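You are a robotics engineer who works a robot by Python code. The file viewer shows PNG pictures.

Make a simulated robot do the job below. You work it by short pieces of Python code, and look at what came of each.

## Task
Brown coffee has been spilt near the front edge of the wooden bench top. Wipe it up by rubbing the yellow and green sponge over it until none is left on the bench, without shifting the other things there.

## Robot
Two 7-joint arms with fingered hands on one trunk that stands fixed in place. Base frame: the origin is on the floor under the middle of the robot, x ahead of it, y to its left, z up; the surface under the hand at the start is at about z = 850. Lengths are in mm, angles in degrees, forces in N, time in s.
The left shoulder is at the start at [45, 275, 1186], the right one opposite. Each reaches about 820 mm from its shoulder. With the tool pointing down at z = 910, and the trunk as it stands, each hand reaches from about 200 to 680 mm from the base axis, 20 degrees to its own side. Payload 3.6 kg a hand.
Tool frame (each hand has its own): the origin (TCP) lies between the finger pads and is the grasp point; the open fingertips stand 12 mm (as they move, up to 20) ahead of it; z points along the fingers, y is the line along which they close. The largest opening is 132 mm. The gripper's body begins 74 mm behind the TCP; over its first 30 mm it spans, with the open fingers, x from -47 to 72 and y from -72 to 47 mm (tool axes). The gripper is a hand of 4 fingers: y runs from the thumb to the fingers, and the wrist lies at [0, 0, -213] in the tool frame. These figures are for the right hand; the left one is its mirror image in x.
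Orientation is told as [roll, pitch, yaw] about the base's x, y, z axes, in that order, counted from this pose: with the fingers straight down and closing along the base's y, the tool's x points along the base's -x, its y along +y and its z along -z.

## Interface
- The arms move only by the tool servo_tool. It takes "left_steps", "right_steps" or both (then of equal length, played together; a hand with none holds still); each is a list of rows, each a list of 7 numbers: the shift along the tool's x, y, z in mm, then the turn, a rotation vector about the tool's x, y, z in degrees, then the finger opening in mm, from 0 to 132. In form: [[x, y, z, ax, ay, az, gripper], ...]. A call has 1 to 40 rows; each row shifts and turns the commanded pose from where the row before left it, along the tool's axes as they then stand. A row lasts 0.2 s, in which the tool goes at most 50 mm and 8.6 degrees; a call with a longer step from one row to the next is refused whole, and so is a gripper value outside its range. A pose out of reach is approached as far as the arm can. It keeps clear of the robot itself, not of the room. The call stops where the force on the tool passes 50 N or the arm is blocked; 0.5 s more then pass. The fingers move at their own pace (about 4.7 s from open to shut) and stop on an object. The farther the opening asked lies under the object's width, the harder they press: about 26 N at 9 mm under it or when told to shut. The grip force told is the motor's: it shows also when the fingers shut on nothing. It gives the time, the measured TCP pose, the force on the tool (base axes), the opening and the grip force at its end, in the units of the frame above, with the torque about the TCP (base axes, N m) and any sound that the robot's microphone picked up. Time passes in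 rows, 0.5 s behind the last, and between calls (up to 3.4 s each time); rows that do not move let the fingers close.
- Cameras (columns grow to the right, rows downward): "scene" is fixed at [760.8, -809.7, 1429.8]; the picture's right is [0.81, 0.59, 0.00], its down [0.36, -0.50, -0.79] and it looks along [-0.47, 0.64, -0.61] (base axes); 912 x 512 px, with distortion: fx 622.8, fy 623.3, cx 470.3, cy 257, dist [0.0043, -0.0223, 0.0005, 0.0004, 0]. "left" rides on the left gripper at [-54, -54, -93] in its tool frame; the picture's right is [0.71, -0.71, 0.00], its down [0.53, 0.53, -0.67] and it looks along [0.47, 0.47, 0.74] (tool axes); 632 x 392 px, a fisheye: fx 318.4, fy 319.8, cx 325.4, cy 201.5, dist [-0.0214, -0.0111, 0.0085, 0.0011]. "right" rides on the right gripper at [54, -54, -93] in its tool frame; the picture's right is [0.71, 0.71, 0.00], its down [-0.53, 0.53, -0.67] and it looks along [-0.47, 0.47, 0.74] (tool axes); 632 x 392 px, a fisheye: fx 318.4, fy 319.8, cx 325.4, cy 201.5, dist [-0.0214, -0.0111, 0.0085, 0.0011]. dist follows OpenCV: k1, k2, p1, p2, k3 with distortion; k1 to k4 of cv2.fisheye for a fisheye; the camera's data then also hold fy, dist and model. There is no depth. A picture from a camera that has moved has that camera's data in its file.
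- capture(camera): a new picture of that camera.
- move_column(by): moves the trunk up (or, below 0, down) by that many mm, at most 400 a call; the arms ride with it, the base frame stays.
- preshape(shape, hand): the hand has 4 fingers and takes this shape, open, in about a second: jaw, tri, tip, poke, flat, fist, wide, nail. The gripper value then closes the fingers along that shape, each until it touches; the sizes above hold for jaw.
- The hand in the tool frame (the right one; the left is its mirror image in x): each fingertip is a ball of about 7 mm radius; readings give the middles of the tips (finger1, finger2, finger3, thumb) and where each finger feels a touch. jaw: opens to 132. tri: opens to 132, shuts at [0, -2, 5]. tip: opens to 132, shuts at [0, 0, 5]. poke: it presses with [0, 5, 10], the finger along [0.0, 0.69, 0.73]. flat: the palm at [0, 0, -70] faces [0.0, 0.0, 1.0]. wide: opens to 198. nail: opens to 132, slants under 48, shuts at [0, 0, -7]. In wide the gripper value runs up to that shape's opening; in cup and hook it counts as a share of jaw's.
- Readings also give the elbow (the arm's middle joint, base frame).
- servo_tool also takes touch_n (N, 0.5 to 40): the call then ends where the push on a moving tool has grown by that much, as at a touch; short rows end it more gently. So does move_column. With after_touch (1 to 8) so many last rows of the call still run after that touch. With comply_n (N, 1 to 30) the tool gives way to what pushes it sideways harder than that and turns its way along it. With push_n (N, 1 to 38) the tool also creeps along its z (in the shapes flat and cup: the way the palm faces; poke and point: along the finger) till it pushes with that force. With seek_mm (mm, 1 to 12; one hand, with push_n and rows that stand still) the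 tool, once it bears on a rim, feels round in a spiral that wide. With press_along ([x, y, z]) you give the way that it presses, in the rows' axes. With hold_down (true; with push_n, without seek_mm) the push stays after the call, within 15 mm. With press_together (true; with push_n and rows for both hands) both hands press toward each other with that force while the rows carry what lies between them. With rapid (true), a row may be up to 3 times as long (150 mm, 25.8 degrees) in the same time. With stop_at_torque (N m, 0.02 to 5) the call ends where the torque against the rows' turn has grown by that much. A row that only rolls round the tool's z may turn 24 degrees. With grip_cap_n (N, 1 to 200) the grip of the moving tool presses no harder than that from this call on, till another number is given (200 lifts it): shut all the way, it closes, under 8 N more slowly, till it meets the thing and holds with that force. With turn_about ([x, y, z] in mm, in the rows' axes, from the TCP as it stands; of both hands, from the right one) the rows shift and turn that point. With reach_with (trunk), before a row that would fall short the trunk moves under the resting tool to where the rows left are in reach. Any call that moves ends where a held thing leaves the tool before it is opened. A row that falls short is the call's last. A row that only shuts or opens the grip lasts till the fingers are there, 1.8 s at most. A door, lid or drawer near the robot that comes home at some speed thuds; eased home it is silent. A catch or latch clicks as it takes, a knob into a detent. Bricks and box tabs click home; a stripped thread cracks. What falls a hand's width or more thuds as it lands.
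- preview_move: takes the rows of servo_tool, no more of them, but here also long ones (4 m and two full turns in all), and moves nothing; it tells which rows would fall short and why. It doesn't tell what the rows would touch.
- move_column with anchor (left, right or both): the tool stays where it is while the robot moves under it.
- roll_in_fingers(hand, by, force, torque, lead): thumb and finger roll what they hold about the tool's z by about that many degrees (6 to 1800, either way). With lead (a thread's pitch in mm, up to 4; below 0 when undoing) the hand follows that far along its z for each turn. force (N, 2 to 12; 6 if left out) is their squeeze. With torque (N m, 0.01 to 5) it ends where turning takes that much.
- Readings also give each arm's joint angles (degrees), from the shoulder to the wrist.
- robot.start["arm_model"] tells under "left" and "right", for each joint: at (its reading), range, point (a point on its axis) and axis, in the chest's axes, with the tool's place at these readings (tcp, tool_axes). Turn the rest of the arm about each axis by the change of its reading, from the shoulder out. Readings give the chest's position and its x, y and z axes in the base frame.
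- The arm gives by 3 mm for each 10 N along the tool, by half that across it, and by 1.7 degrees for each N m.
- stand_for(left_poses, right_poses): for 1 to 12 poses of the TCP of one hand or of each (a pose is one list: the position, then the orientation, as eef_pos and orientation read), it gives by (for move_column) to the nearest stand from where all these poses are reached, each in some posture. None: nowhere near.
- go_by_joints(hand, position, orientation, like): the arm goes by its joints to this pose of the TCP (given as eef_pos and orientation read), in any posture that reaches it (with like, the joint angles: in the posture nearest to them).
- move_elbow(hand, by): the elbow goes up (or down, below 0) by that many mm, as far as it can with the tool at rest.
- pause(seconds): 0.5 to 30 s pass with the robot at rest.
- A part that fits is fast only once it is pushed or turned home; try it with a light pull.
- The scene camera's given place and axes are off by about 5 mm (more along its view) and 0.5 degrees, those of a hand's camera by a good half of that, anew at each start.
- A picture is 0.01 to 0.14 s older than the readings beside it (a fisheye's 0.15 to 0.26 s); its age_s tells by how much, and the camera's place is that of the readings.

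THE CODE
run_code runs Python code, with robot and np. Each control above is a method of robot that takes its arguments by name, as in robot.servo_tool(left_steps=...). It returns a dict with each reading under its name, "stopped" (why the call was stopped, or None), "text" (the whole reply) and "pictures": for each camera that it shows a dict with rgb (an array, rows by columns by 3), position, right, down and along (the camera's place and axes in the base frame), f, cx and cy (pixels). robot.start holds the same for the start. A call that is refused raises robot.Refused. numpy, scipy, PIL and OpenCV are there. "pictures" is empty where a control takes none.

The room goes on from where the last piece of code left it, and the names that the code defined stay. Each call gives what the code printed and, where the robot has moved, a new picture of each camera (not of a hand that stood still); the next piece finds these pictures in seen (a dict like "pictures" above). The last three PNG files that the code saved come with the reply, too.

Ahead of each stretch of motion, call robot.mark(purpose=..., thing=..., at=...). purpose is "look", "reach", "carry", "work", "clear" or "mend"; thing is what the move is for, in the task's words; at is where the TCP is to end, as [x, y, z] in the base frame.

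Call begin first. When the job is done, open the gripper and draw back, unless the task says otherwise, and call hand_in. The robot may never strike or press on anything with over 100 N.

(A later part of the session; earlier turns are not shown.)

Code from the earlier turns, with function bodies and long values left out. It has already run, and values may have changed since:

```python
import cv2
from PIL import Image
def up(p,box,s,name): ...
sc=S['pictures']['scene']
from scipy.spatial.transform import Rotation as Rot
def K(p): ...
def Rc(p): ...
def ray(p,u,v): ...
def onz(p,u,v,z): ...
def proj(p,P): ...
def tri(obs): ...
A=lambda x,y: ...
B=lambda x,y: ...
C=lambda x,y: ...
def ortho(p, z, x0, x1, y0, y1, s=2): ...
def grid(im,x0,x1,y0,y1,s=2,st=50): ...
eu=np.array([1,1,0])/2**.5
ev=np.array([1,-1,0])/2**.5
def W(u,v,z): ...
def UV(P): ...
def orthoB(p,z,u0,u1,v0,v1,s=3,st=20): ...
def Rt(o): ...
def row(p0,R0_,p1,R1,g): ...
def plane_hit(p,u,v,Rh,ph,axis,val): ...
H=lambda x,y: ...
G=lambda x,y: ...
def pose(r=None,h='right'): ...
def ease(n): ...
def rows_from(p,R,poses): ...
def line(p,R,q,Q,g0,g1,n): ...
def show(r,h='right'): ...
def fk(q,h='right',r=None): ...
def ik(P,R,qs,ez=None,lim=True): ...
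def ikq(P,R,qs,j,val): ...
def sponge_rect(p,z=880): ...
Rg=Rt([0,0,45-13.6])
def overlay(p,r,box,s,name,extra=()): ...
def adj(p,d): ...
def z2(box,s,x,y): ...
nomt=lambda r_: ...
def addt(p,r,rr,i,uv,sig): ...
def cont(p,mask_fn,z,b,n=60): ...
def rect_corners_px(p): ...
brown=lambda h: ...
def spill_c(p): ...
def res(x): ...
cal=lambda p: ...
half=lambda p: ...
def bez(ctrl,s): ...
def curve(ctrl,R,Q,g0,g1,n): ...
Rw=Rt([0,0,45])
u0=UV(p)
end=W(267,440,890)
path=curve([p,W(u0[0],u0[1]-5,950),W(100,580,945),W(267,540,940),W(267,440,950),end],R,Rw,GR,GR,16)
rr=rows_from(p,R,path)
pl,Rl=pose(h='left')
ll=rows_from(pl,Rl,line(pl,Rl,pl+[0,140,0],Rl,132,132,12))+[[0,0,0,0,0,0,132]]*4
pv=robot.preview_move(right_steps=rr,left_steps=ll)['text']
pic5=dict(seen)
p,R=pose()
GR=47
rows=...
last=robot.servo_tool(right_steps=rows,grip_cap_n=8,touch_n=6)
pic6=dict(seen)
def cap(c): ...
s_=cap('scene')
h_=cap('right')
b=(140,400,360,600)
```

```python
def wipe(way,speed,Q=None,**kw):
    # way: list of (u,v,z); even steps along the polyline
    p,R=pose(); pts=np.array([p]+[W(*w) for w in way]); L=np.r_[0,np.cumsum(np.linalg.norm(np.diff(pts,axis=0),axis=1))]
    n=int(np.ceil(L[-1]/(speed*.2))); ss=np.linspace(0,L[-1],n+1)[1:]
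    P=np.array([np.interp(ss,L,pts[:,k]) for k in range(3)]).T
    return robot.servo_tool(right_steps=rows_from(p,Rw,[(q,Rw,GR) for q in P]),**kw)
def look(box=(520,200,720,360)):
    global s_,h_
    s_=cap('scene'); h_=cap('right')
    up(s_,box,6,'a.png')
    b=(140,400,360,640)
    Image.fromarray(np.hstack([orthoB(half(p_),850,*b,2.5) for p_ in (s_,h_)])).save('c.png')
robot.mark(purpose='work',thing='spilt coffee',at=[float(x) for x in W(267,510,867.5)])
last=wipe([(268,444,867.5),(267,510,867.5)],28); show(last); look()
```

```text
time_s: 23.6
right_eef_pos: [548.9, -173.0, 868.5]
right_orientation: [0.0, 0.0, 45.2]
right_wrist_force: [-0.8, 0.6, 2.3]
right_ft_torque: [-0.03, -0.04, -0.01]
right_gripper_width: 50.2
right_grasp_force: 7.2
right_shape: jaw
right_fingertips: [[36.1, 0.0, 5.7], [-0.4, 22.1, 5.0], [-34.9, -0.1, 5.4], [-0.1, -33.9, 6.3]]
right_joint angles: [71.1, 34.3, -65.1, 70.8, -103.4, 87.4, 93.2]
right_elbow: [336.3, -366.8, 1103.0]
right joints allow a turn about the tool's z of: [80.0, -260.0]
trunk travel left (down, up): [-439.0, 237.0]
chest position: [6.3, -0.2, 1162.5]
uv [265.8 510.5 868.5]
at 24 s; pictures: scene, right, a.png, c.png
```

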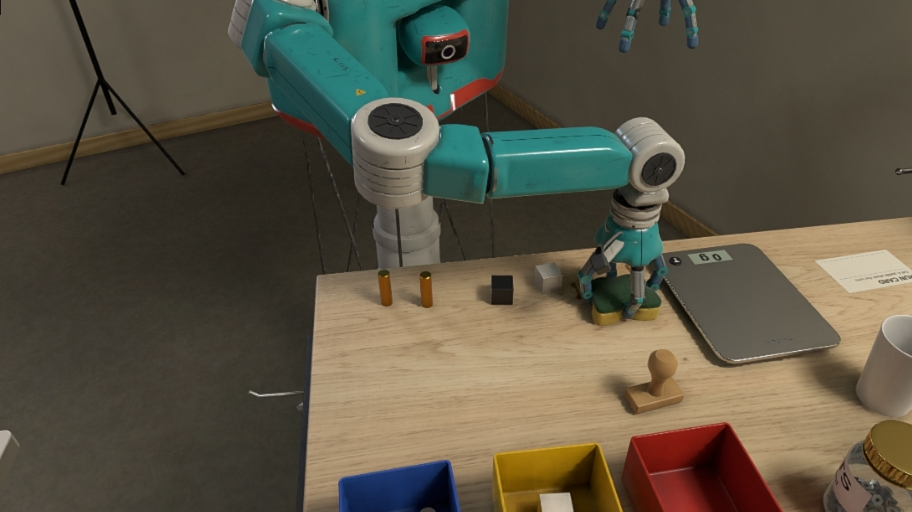

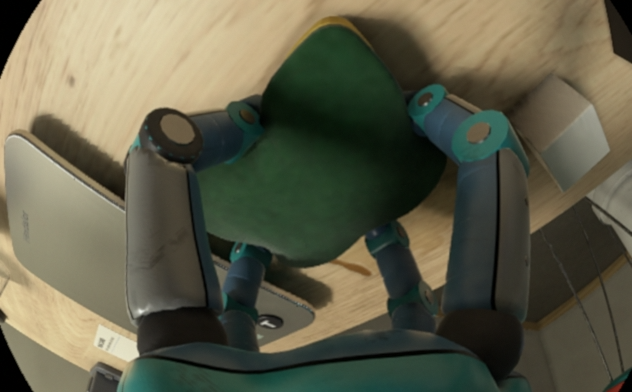

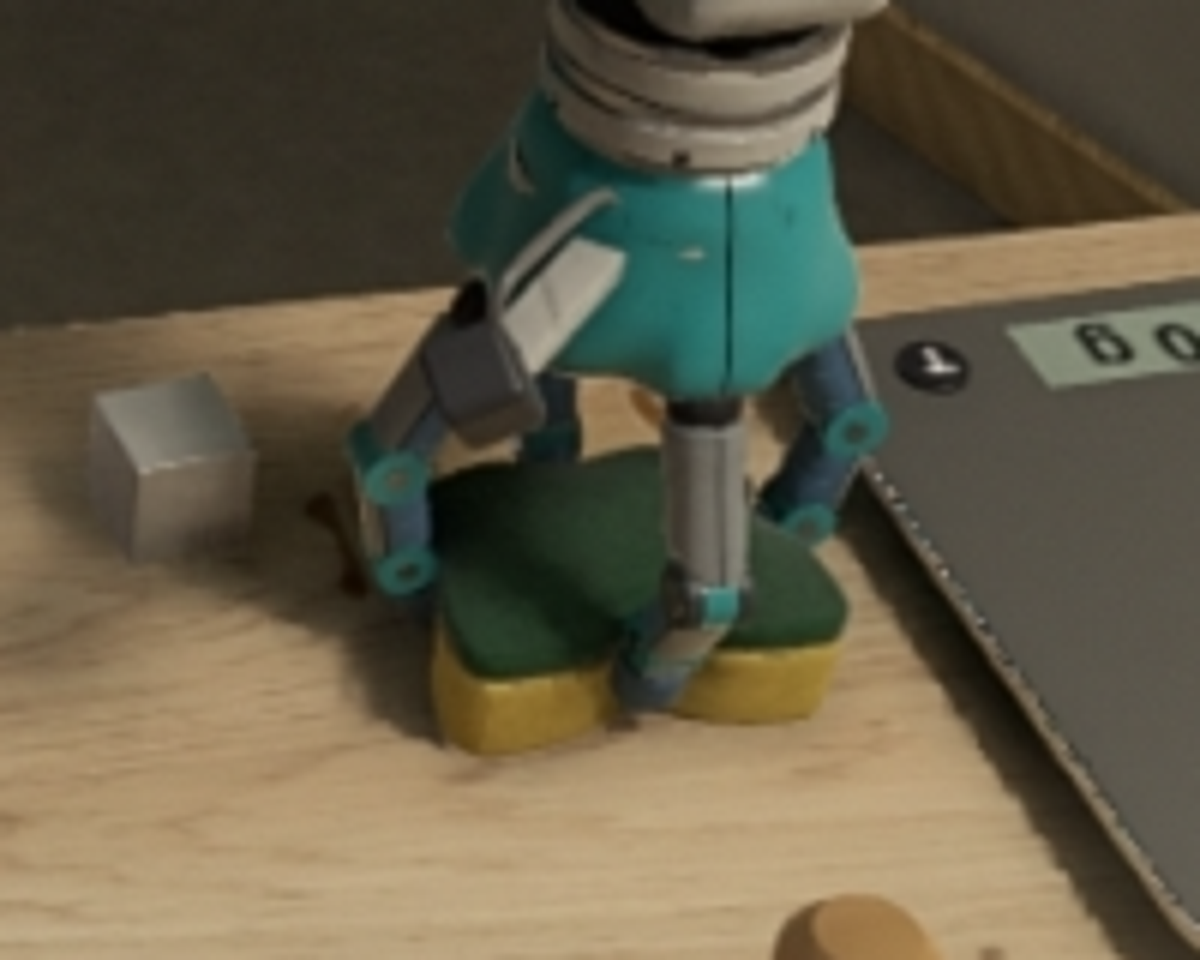

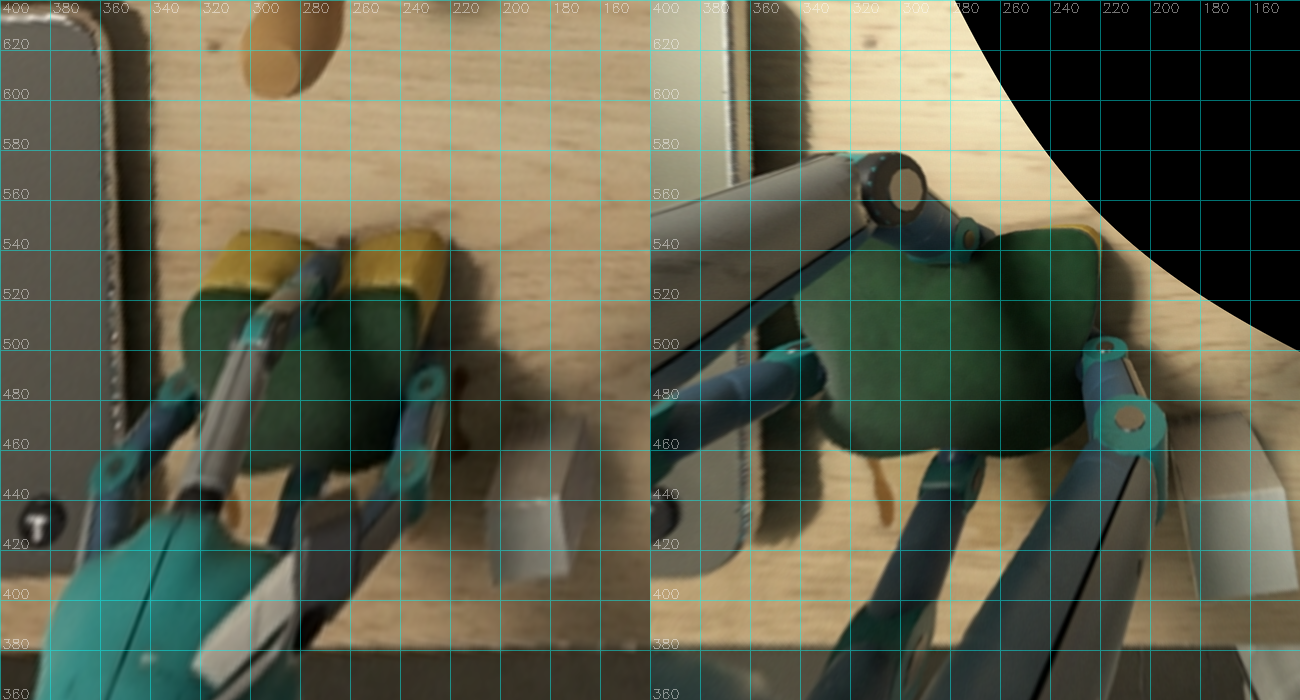

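```python
pic7=dict(seen); r7=last
Hh=half
X,e=tri([(Hh(sc),*A(491,219)[1:]),(Hh(pic7['right']),524,131)]); print('cube +u+v top?',UV(X),e)
X,e=tri([(Hh(sc),*A(459,169)[1:]),(Hh(pic7['right']),563,191),(Hh(pic6['right']),504.5,52),(Hh(pic5['right']),478,35)]); print('cube +u-v top',UV(X),e)
print('cube +u+v',UV(onz(Hh(sc),*A(491,219)[1:],X[2])),UV(onz(Hh(sc),*A(484,283)[1:],850)))
P,Q=pose(r7)
X,e=tri([(Hh(sc),*z2((520,200),6,405,570)),(Hh(pic7['right']),427,98)]); print('f1 distal joint side',UV(X),Q.T@(X-P),e)
X,e=tri([(Hh(sc),*z2((520,200),6,396,480)),(Hh(pic7['right']),479,132)]); print('f1 mid joint side',UV(X),Q.T@(X-P),e)
for z in (862,865,868,871):
    print(z,[UV(onz(Hh(sc),*A(*q)[1:],z)) for q in [(858,168),(1110,530)]],[UV(onz(Hh(pic6['right']),*q,z)) for q in [(120,198),(2,105)]])
up(h_,(250,40,632,340),3,'b.png')
```

```text
cube +u+v top? [193.7 480.9 881.6] [4.8, 4.8]
cube +u-v top [190.  444.  880.5] [0.6, 0.9, 0.6, 0.3]
cube +u+v [194.4 472.5 880.5] [195.  471.4 850. ]
f1 distal joint side [216.1 517.2 879.3] [ 49.7  -6.5 -10.8] [0.1, 0.1]
f1 mid joint side [210.3 518.7 907.4] [ 55.5  -8.1 -38.9] [0.0, 0.0]
862 [array([343.6, 442.9, 862. ]), array([351.7, 627.4, 862. ])] [array([347.3, 500.2, 862. ]), array([347.4, 589.3, 862. ])]
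865 [array([341.6, 446.4, 865. ]), array([349.6, 629.9, 865. ])] [array([343.3, 499.9, 865. ]), array([343.4, 586.4, 865. ])]
868 [array([339.6, 450. , 868. ]), array([347.6, 632.5, 868. ])] [array([339.3, 499.7, 868. ]), array([339.4, 583.4, 868. ])]
871 [array([337.6, 453.5, 871. ]), array([345.6, 635.1, 871. ])] [array([335.3, 499.4, 871. ]), array([335.4, 580.5, 871. ])]
at 24 s; pictures: b.png
```

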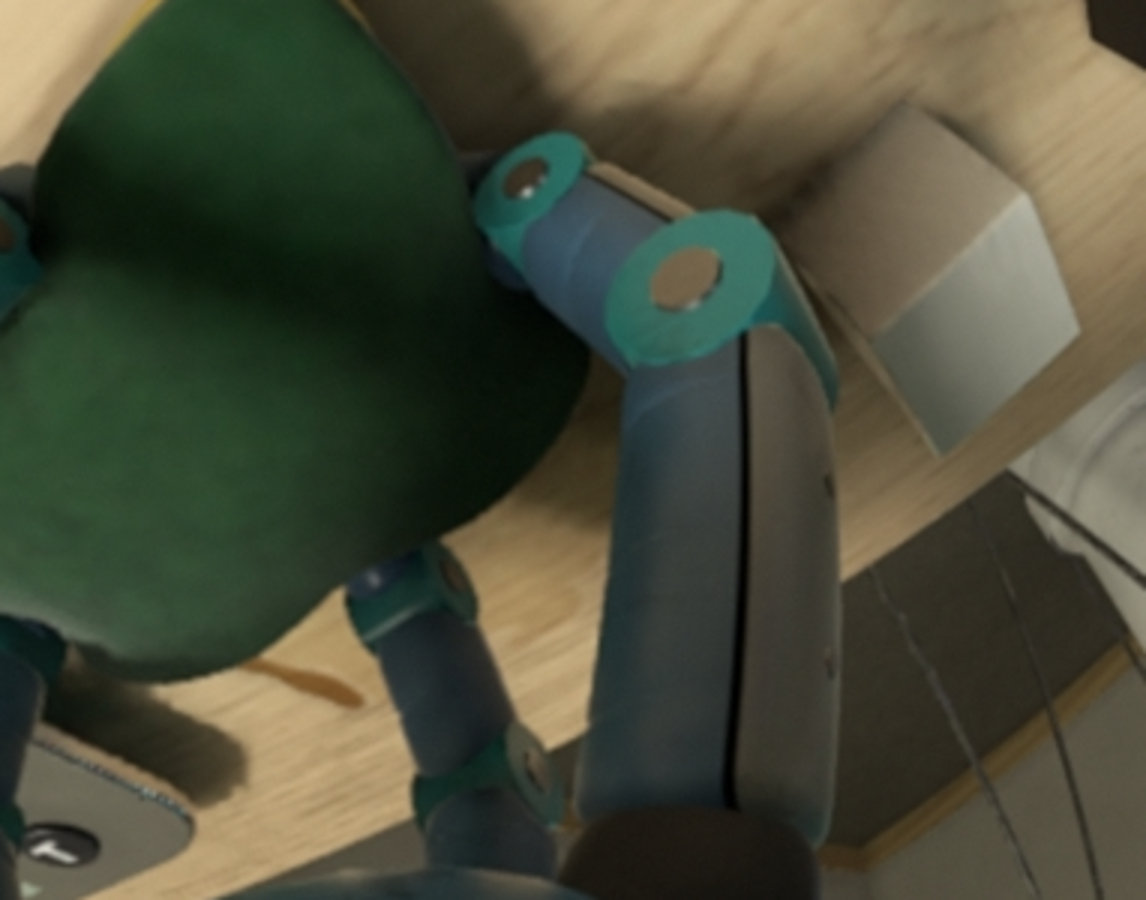

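```python
def oval_pts():
    uc,ru=268.5,10.5; pts=[]
    top=lambda a0,a1:[(uc+ru*np.cos(a),500+16*np.sin(a)) for a in np.radians(np.linspace(a0,a1,10))]
    bot=lambda a0,a1:[(uc+ru*np.cos(a),434+12*np.sin(a)) for a in np.radians(np.linspace(a0,a1,10))]
    return top(110,180)+bot(180,360)+top(0,180)+bot(180,270)
p,R=pose(); Rw2=Rt([0,0,20]); ZW=867.2
pts=np.array([p]+[W(u,v,ZW) for u,v in oval_pts()]); L=np.r_[0,np.cumsum(np.linalg.norm(np.diff(pts,axis=0),axis=1))]
w=np.ones(40); w[:4]=[.4,.6,.7,.8]; w[-2:]=[.7,.4]; ss=np.cumsum(w)/w.sum()*L[-1]
P=np.array([np.interp(ss,L,pts[:,k]) for k in range(3)]).T
yaws=np.r_[45-25*ease(5),[20]*35]
rows=rows_from(p,Rw,[(q,Rt([0,0,y]),GR) for q,y in zip(P,yaws)])
pv=robot.preview_move(right_steps=rows)['text']; print(L[-1],pv)
if 'fall short' not in pv:
    robot.mark(purpose='work',thing='spilt coffee',at=[float(x) for x in P[-1]])
    last=robot.servo_tool(right_steps=rows); Rw=Rw2; show(last); look()
```

```text
314.84129933992085 every row is in reach
right fingertips at the last pose, as now bent (base frame): [[456.0, -120.0, 860.0], [482.0, -87.0, 861.0], [523.0, -96.0, 860.0], [501.0, -140.0, 860.0]]
time_s: 32.1
right_eef_pos: [488.5, -109.6, 867.9]
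right_orientation: [-0.2, 0.4, 19.9]
right_wrist_force: [0.1, -2.2, 3.8]
right_ft_torque: [-0.04, 0.01, -0.03]
right_gripper_width: 47.6
right_grasp_force: 2.1
right_shape: jaw
right_fingertips: [[34.0, 0.3, 5.5], [-0.4, 19.9, 4.4], [-33.5, 0.0, 6.6], [-0.1, -33.9, 6.3]]
right_joint angles: [69.5, 30.9, -65.1, 84.0, -106.1, 90.8, 133.8]
right_elbow: [336.5, -351.5, 1089.5]
right joints allow a turn about the tool's z of: [40.0, -300.0]
trunk travel left (down, up): [-439.0, 237.0]
chest position: [6.3, -0.4, 1162.5]
uv [267.9 422.9 867.9]
at 32 s; pictures: scene, right, a.png, c.png
```

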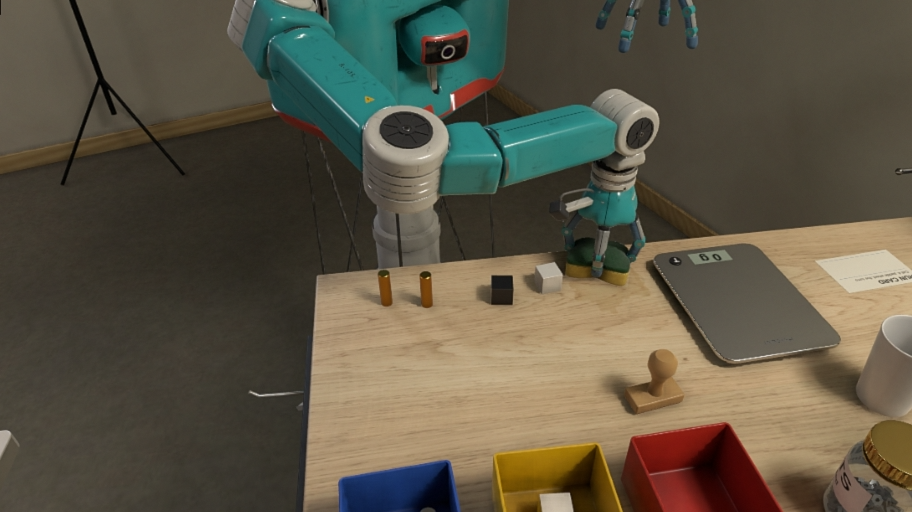

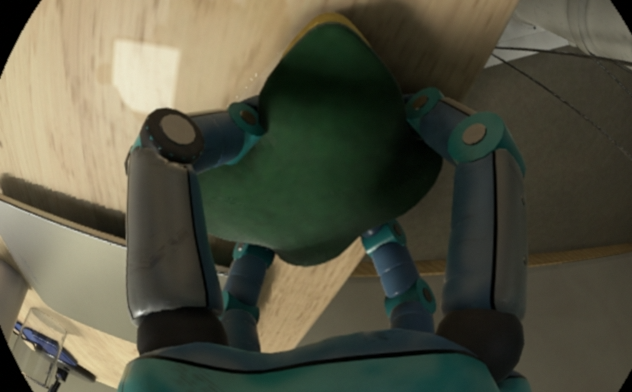

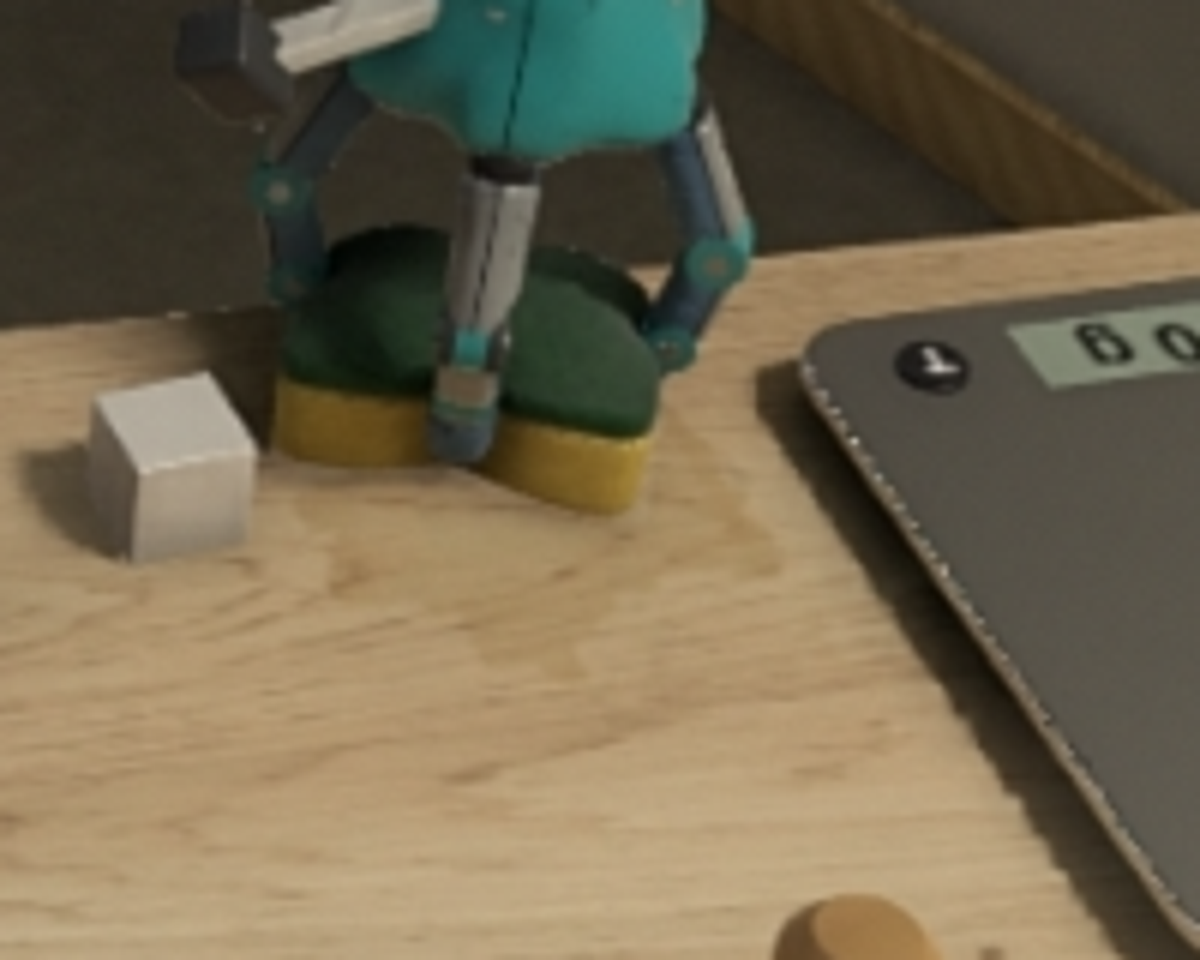

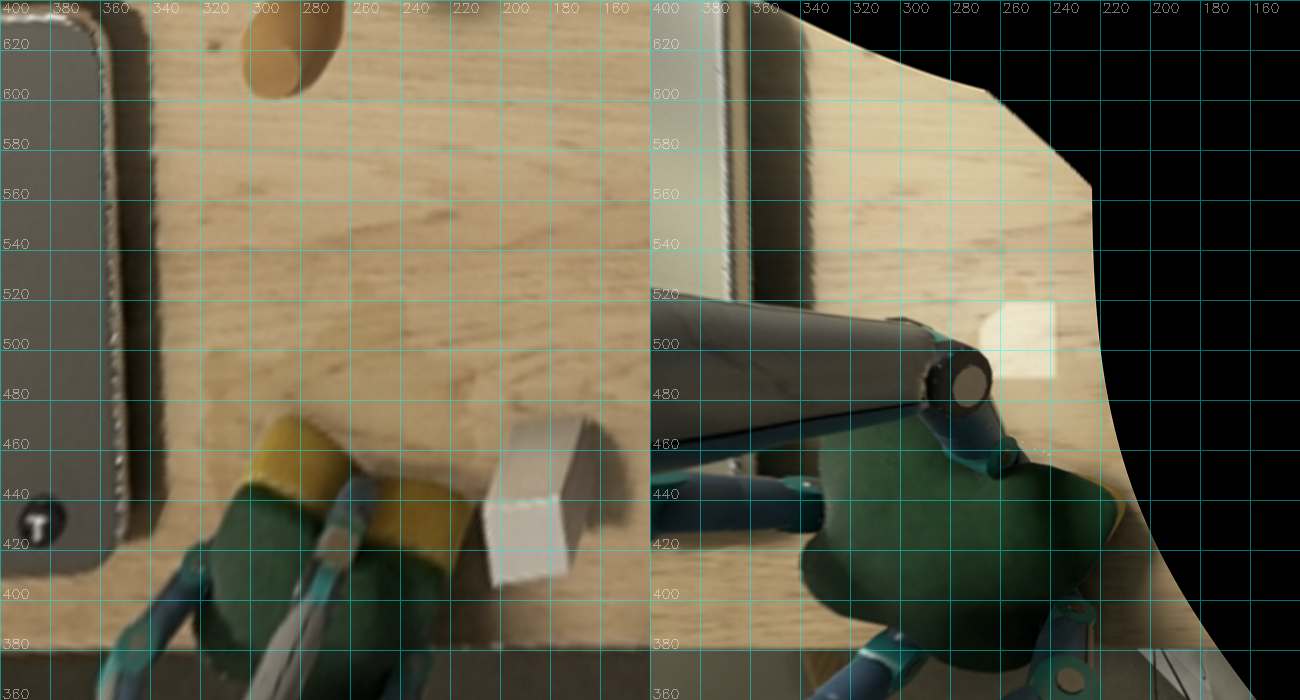

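```python
def avg(c,n=6):
    ps=[cap(c) for _ in range(n)]; q=dict(ps[0]); q['rgb']=np.mean([x['rgb'].astype(np.float32) for x in ps],axis=0); return q
def film(p,b=(160,370,370,600),s=3):
    im=orthoB(half(p),850,*b,s,0).astype(np.float32)
    r=np.log((im[...,2]+1).clip(1)/(im[...,0]+1).clip(1)); r=cv2.GaussianBlur(r,(0,0),3)
    ref=np.median(r[:int(40*s),int(50*s):int(170*s)])
    g_=np.clip(200+(r-ref)*900,0,255).astype(np.uint8); g_=np.dstack([g_]*3)
    return cv2.addWeighted(g_,.75,grid(g_,b[2],b[3],b[0],b[1],s,20),.25,0)
f1=avg('scene')
Image.fromarray(np.hstack([film(sc),film(f1)])).save('a.png')
```

```text
at 32 s; pictures: a.png
```

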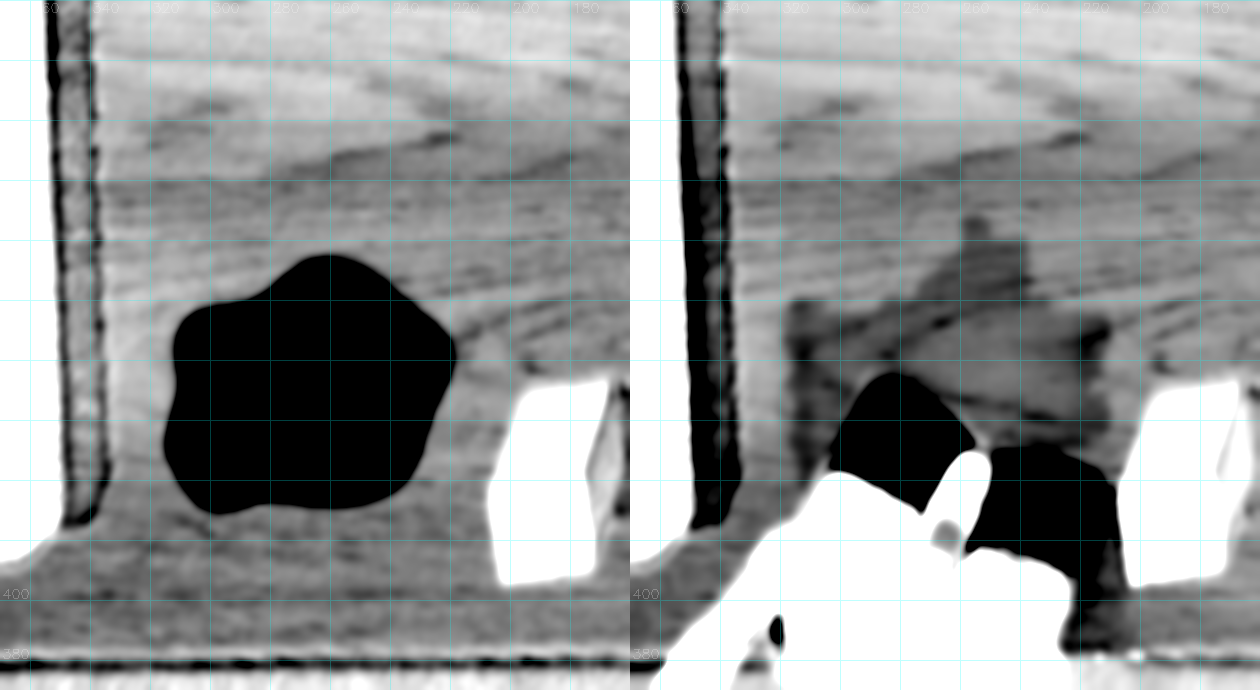

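```python
def oval(n,u0=258,u1=281,v0=422,v1=524):
    uc,ru=(u0+u1)/2,(u1-u0)/2
    top=lambda a0,a1:[(uc+ru*np.cos(a),v1-20+20*np.sin(a)) for a in np.radians(np.linspace(a0,a1,14))]
    bot=lambda a0,a1:[(uc+ru*np.cos(a),v0+8+8*np.sin(a)) for a in np.radians(np.linspace(a0,a1,8))]
    return (bot(270,360)+top(0,180)+bot(180,270))*n
def rub(uvs,z,n=40):
    p,R=pose(); pts=np.array([p]+[W(u,v,z) for u,v in uvs]); d=np.diff(pts,axis=0)
    L=np.r_[0,np.cumsum(np.hypot(2.2*(d@eu),d@ev)+1e-6)]
    w=np.ones(n); w[0]=w[-1]=.6; ss=np.cumsum(w)/w.sum()*L[-1]
    P=np.array([np.interp(ss,L,pts[:,k]) for k in range(3)]).T
    robot.mark(purpose='work',thing='spilt coffee',at=[float(x) for x in P[-1]])
    return robot.servo_tool(right_steps=rows_from(p,Rw,[(q,Rw,GR) for q in P]))
last=rub(oval(3),867.2); show(last)
f2=avg('scene'); look()
Image.fromarray(np.hstack([film(f1),film(f2)])).save('c.png')
```

```text
time_s: 40.6
right_eef_pos: [488.6, -108.9, 867.9]
right_orientation: [-0.4, 0.2, 19.9]
right_wrist_force: [-1.1, -3.7, 3.7]
right_ft_torque: [-0.06, -0.03, -0.02]
right_gripper_width: 48.7
right_grasp_force: 4.3
right_shape: jaw
right_fingertips: [[35.2, 0.0, 6.4], [0.1, 19.6, 5.6], [-34.2, 0.2, 5.8], [-0.1, -33.9, 6.3]]
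right_joint angles: [70.0, 31.0, -66.0, 84.0, -105.8, 90.2, 134.1]
right_elbow: [340.5, -353.6, 1090.3]
right joints allow a turn about the tool's z of: [40.0, -300.0]
trunk travel left (down, up): [-439.0, 237.0]
chest position: [6.2, -0.5, 1162.5]
uv [268.5 422.5 867.9]
at 41 s; pictures: scene, a.png, c.png
```

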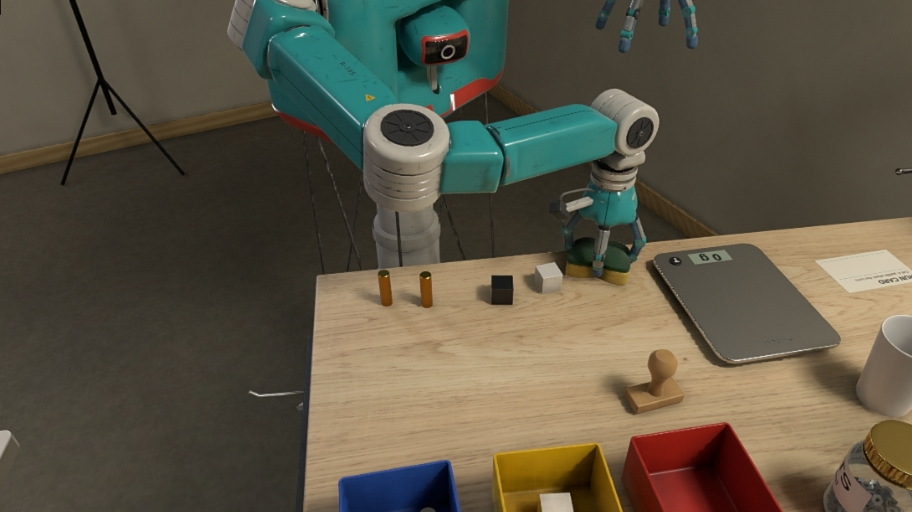

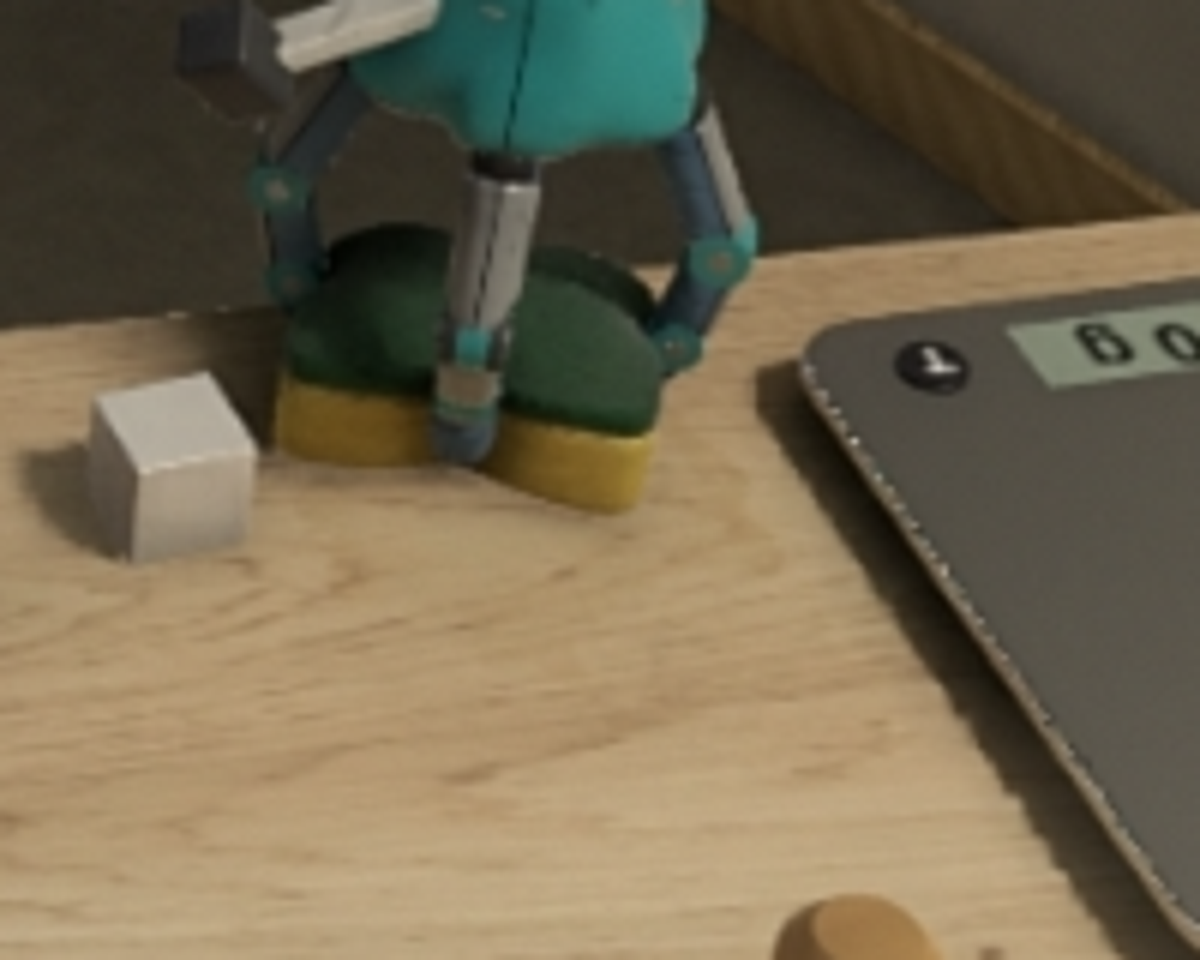

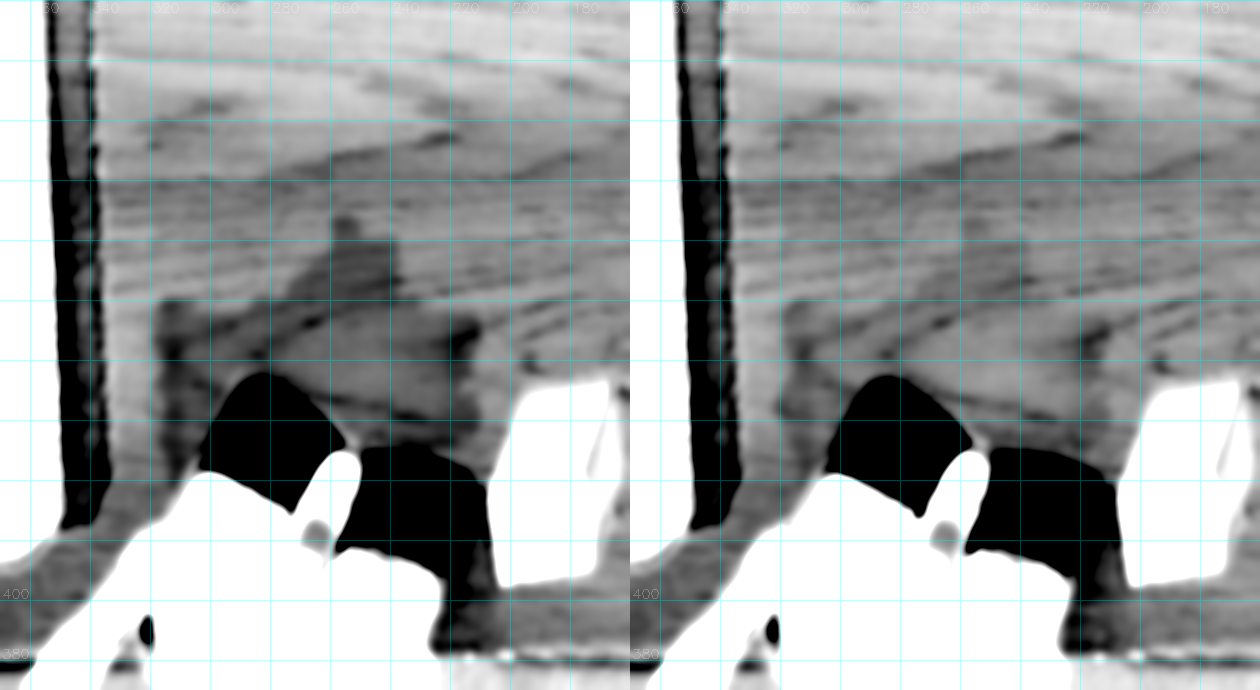

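```python
def chroma(p,b):
    im=orthoB(half(p),850,*b,3,0).astype(float); return np.log(im[...,2].mean()/im[...,0].mean())
regs={'far tongue':(239,246,510,518),'far tip':(252,258,519,525),'cube side':(212,218,456,470),'cube side2':(211,216,486,492),'scale side':(313,317,478,498),'clean a':(290,310,515,535),'clean b':(212,230,505,530),'clean c':(323,330,460,500)}
def table(fs):
    for k,b in regs.items():
        ref=(220,320,545,600)
        print(k,[round((chroma(f,b)-chroma(f,ref))-(chroma(sc,b)-chroma(sc,ref)),3) for f in fs])
table([f1,f2])
up(h_,(0,0,632,392),2,'b.png')
```

```text
far tongue [np.float64(-0.081), np.float64(-0.034)]
far tip [np.float64(-0.097), np.float64(-0.05)]
cube side [np.float64(-0.092), np.float64(-0.05)]
cube side2 [np.float64(-0.088), np.float64(-0.039)]
scale side [np.float64(-0.123), np.float64(-0.083)]
clean a [np.float64(-0.013), np.float64(-0.015)]
clean b [np.float64(-0.005), np.float64(-0.006)]
clean c [np.float64(-0.019), np.float64(-0.023)]
at 41 s; pictures: b.png
```

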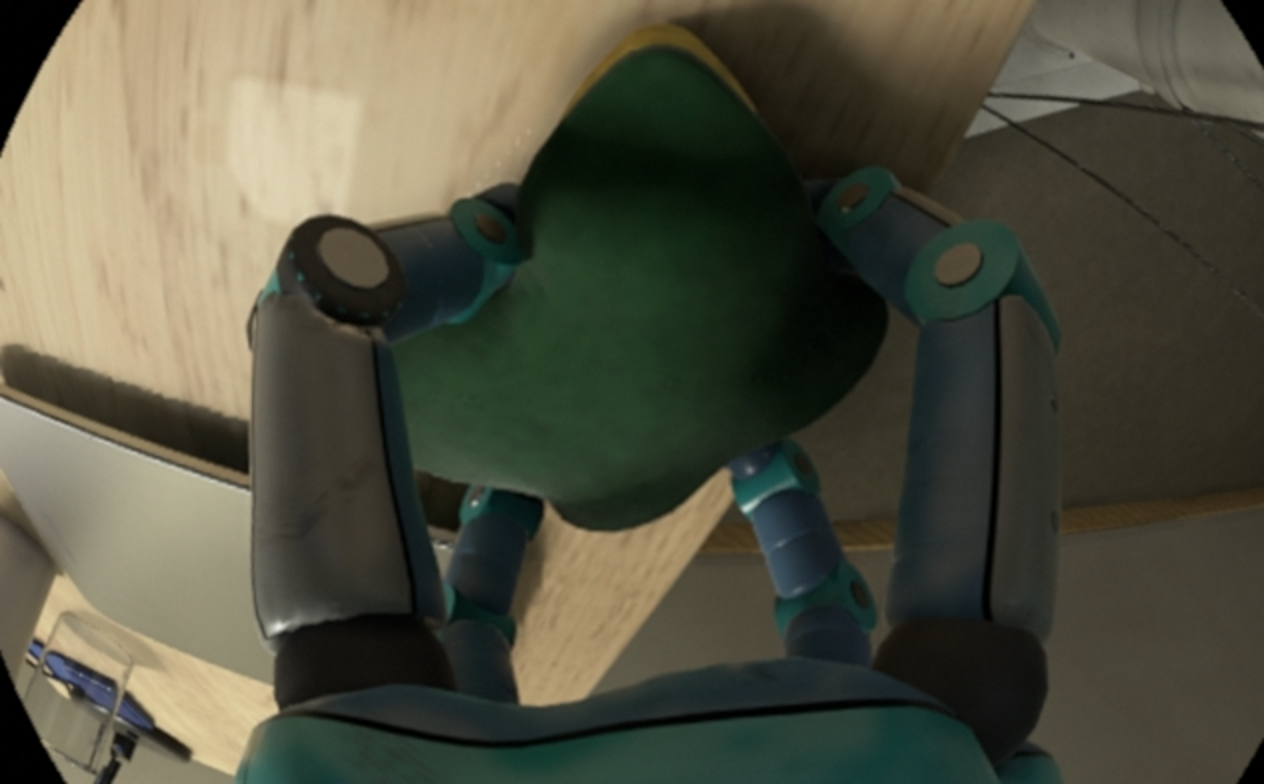

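```python
last=rub(oval(2)+[(269.5,545)],867.2,36); show(last); look()
```

```text
time_s: 48.3
right_eef_pos: [575.4, -191.3, 866.0]
right_orientation: [0.0, 0.3, 20.0]
right_wrist_force: [-1.4, 2.3, 4.1]
right_ft_torque: [-0.01, 0.03, 0.02]
right_gripper_width: 46.9
right_grasp_force: 2.3
right_shape: jaw
right_fingertips: [[33.2, -0.6, 6.2], [0.1, 18.7, 4.5], [-32.6, 0.5, 6.0], [0.0, -32.8, 4.7]]
right_joint angles: [71.6, 32.2, -63.7, 61.0, -103.7, 87.0, 110.5]
right_elbow: [339.1, -355.2, 1105.4]
right joints allow a turn about the tool's z of: [60.0, -280.0]
trunk travel left (down, up): [-439.0, 237.0]
chest position: [5.4, -1.3, 1162.9]
uv [271.6 542.1 866. ]
at 48 s; pictures: scene, right, a.png, c.png
```

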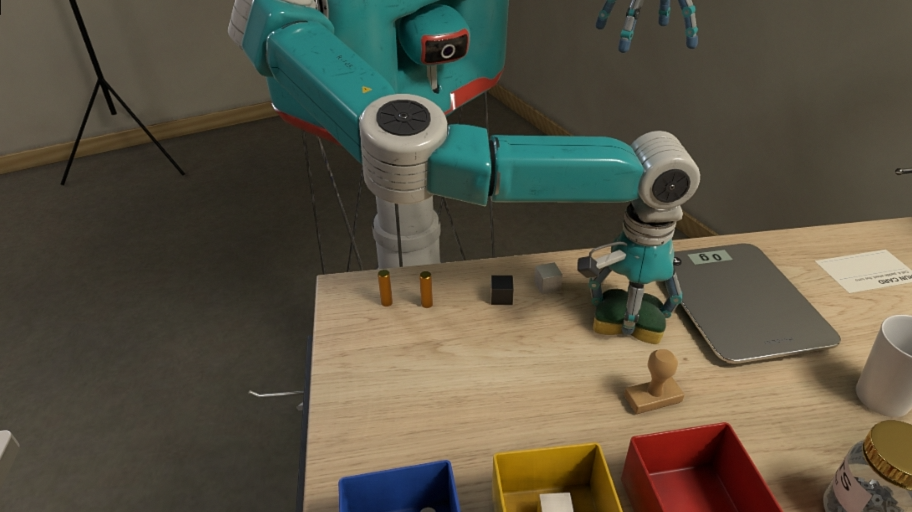

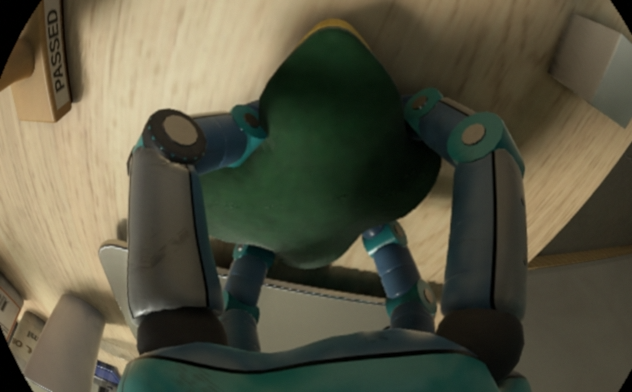

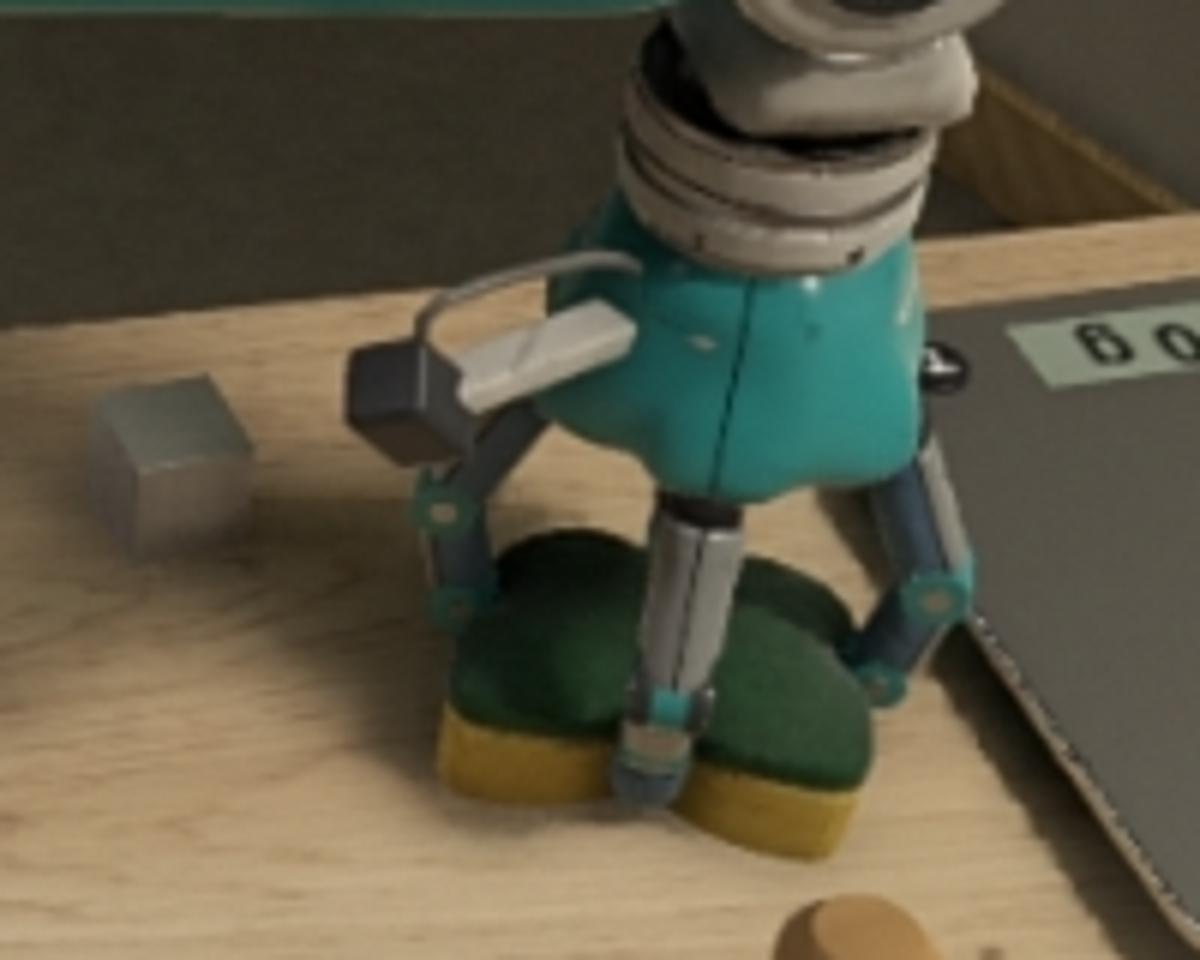

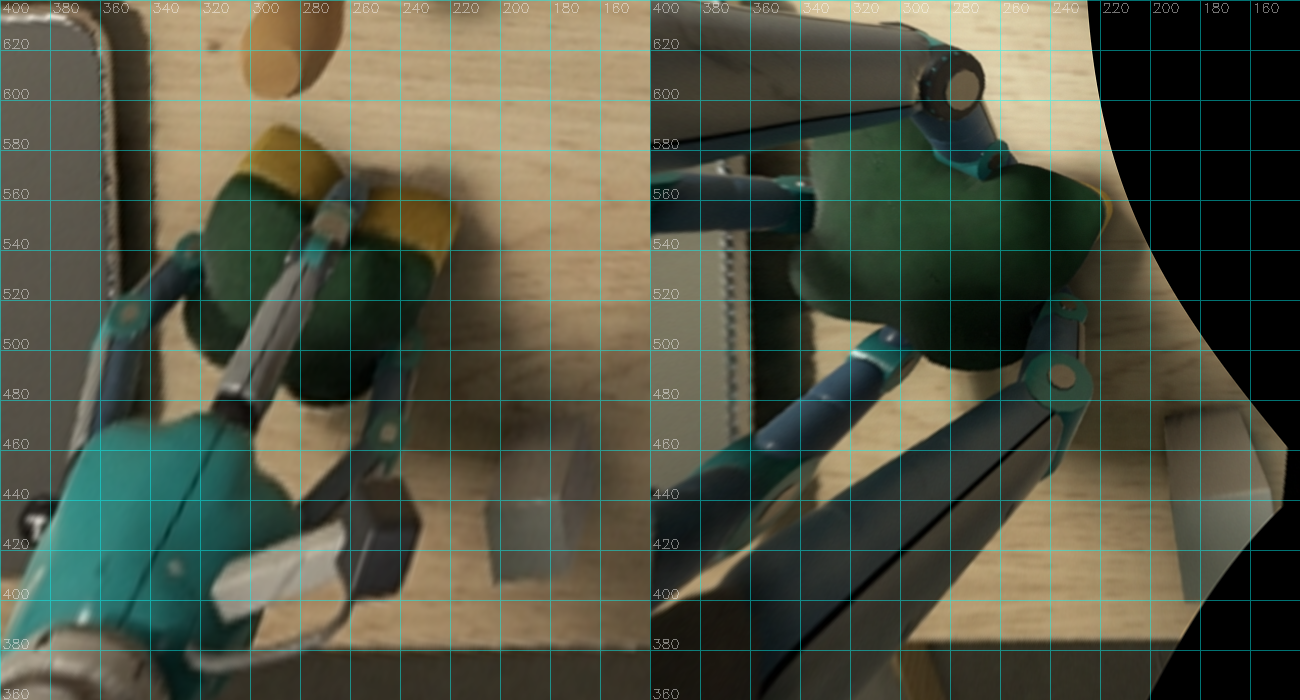

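```python
p,R=pose(); u0=UV(p); end=W(69,690,884)
path=curve([p,W(u0[0],u0[1],945),W(150,545,935),W(70,600,935),W(69,690,940),end],R,Rg,GR,GR,14)
rr=rows_from(p,R,path)
pv=robot.preview_move(right_steps=rr)['text']; print(pv)
if 'fall short' not in pv:
    robot.mark(purpose='carry',thing='yellow and green sponge',at=[float(x) for x in W(69,690,870)])
    last=robot.servo_tool(right_steps=rr); show(last)
    f3=avg('scene'); look()
    Image.fromarray(np.hstack([film(sc),film(f3)])).save('c.png'); table([f1,f2,f3])
```

```text
every row is in reach
right fingertips at the last pose, as now bent (base frame): [[509.0, -458.0, 877.0], [528.0, -423.0, 878.0], [567.0, -423.0, 877.0], [555.0, -469.0, 878.0]]
time_s: 51.8
right_eef_pos: [537.9, -441.3, 884.0]
right_orientation: [-0.2, -0.2, 31.3]
right_wrist_force: [0.2, -0.4, -1.0]
right_ft_torque: [0.0, 0.01, -0.01]
right_gripper_width: 48.5
right_grasp_force: 5.8
right_shape: jaw
right_fingertips: [[36.3, 0.3, 5.7], [0.0, 21.2, 5.0], [-35.9, 0.6, 5.6], [0.1, -34.9, 6.1]]
right_joint angles: [60.0, 62.4, -57.9, 70.5, -96.9, 84.8, 77.5]
right_elbow: [253.6, -504.8, 1125.3]
right joints allow a turn about the tool's z of: [90.0, -250.0]
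trunk travel left (down, up): [-439.0, 237.0]
chest position: [5.8, -1.5, 1162.9]
uv [ 68.3 692.4 884. ]
far tongue [np.float64(-0.081), np.float64(-0.034), np.float64(0.004)]
far tip [np.float64(-0.097), np.float64(-0.05), np.float64(-0.008)]
cube side [np.float64(-0.092), np.float64(-0.05), np.float64(-0.005)]
cube side2 [np.float64(-0.088), np.float64(-0.039), np.float64(0.007)]
scale side [np.float64(-0.123), np.float64(-0.083), np.float64(-0.013)]
clean a [np.float64(-0.013), np.float64(-0.015), np.float64(0.002)]
clean b [np.float64(-0.005), np.float64(-0.006), np.float64(-0.005)]
clean c [np.float64(-0.019), np.float64(-0.023), np.float64(0.004)]
at 52 s; pictures: scene, right, a.png, c.png
```

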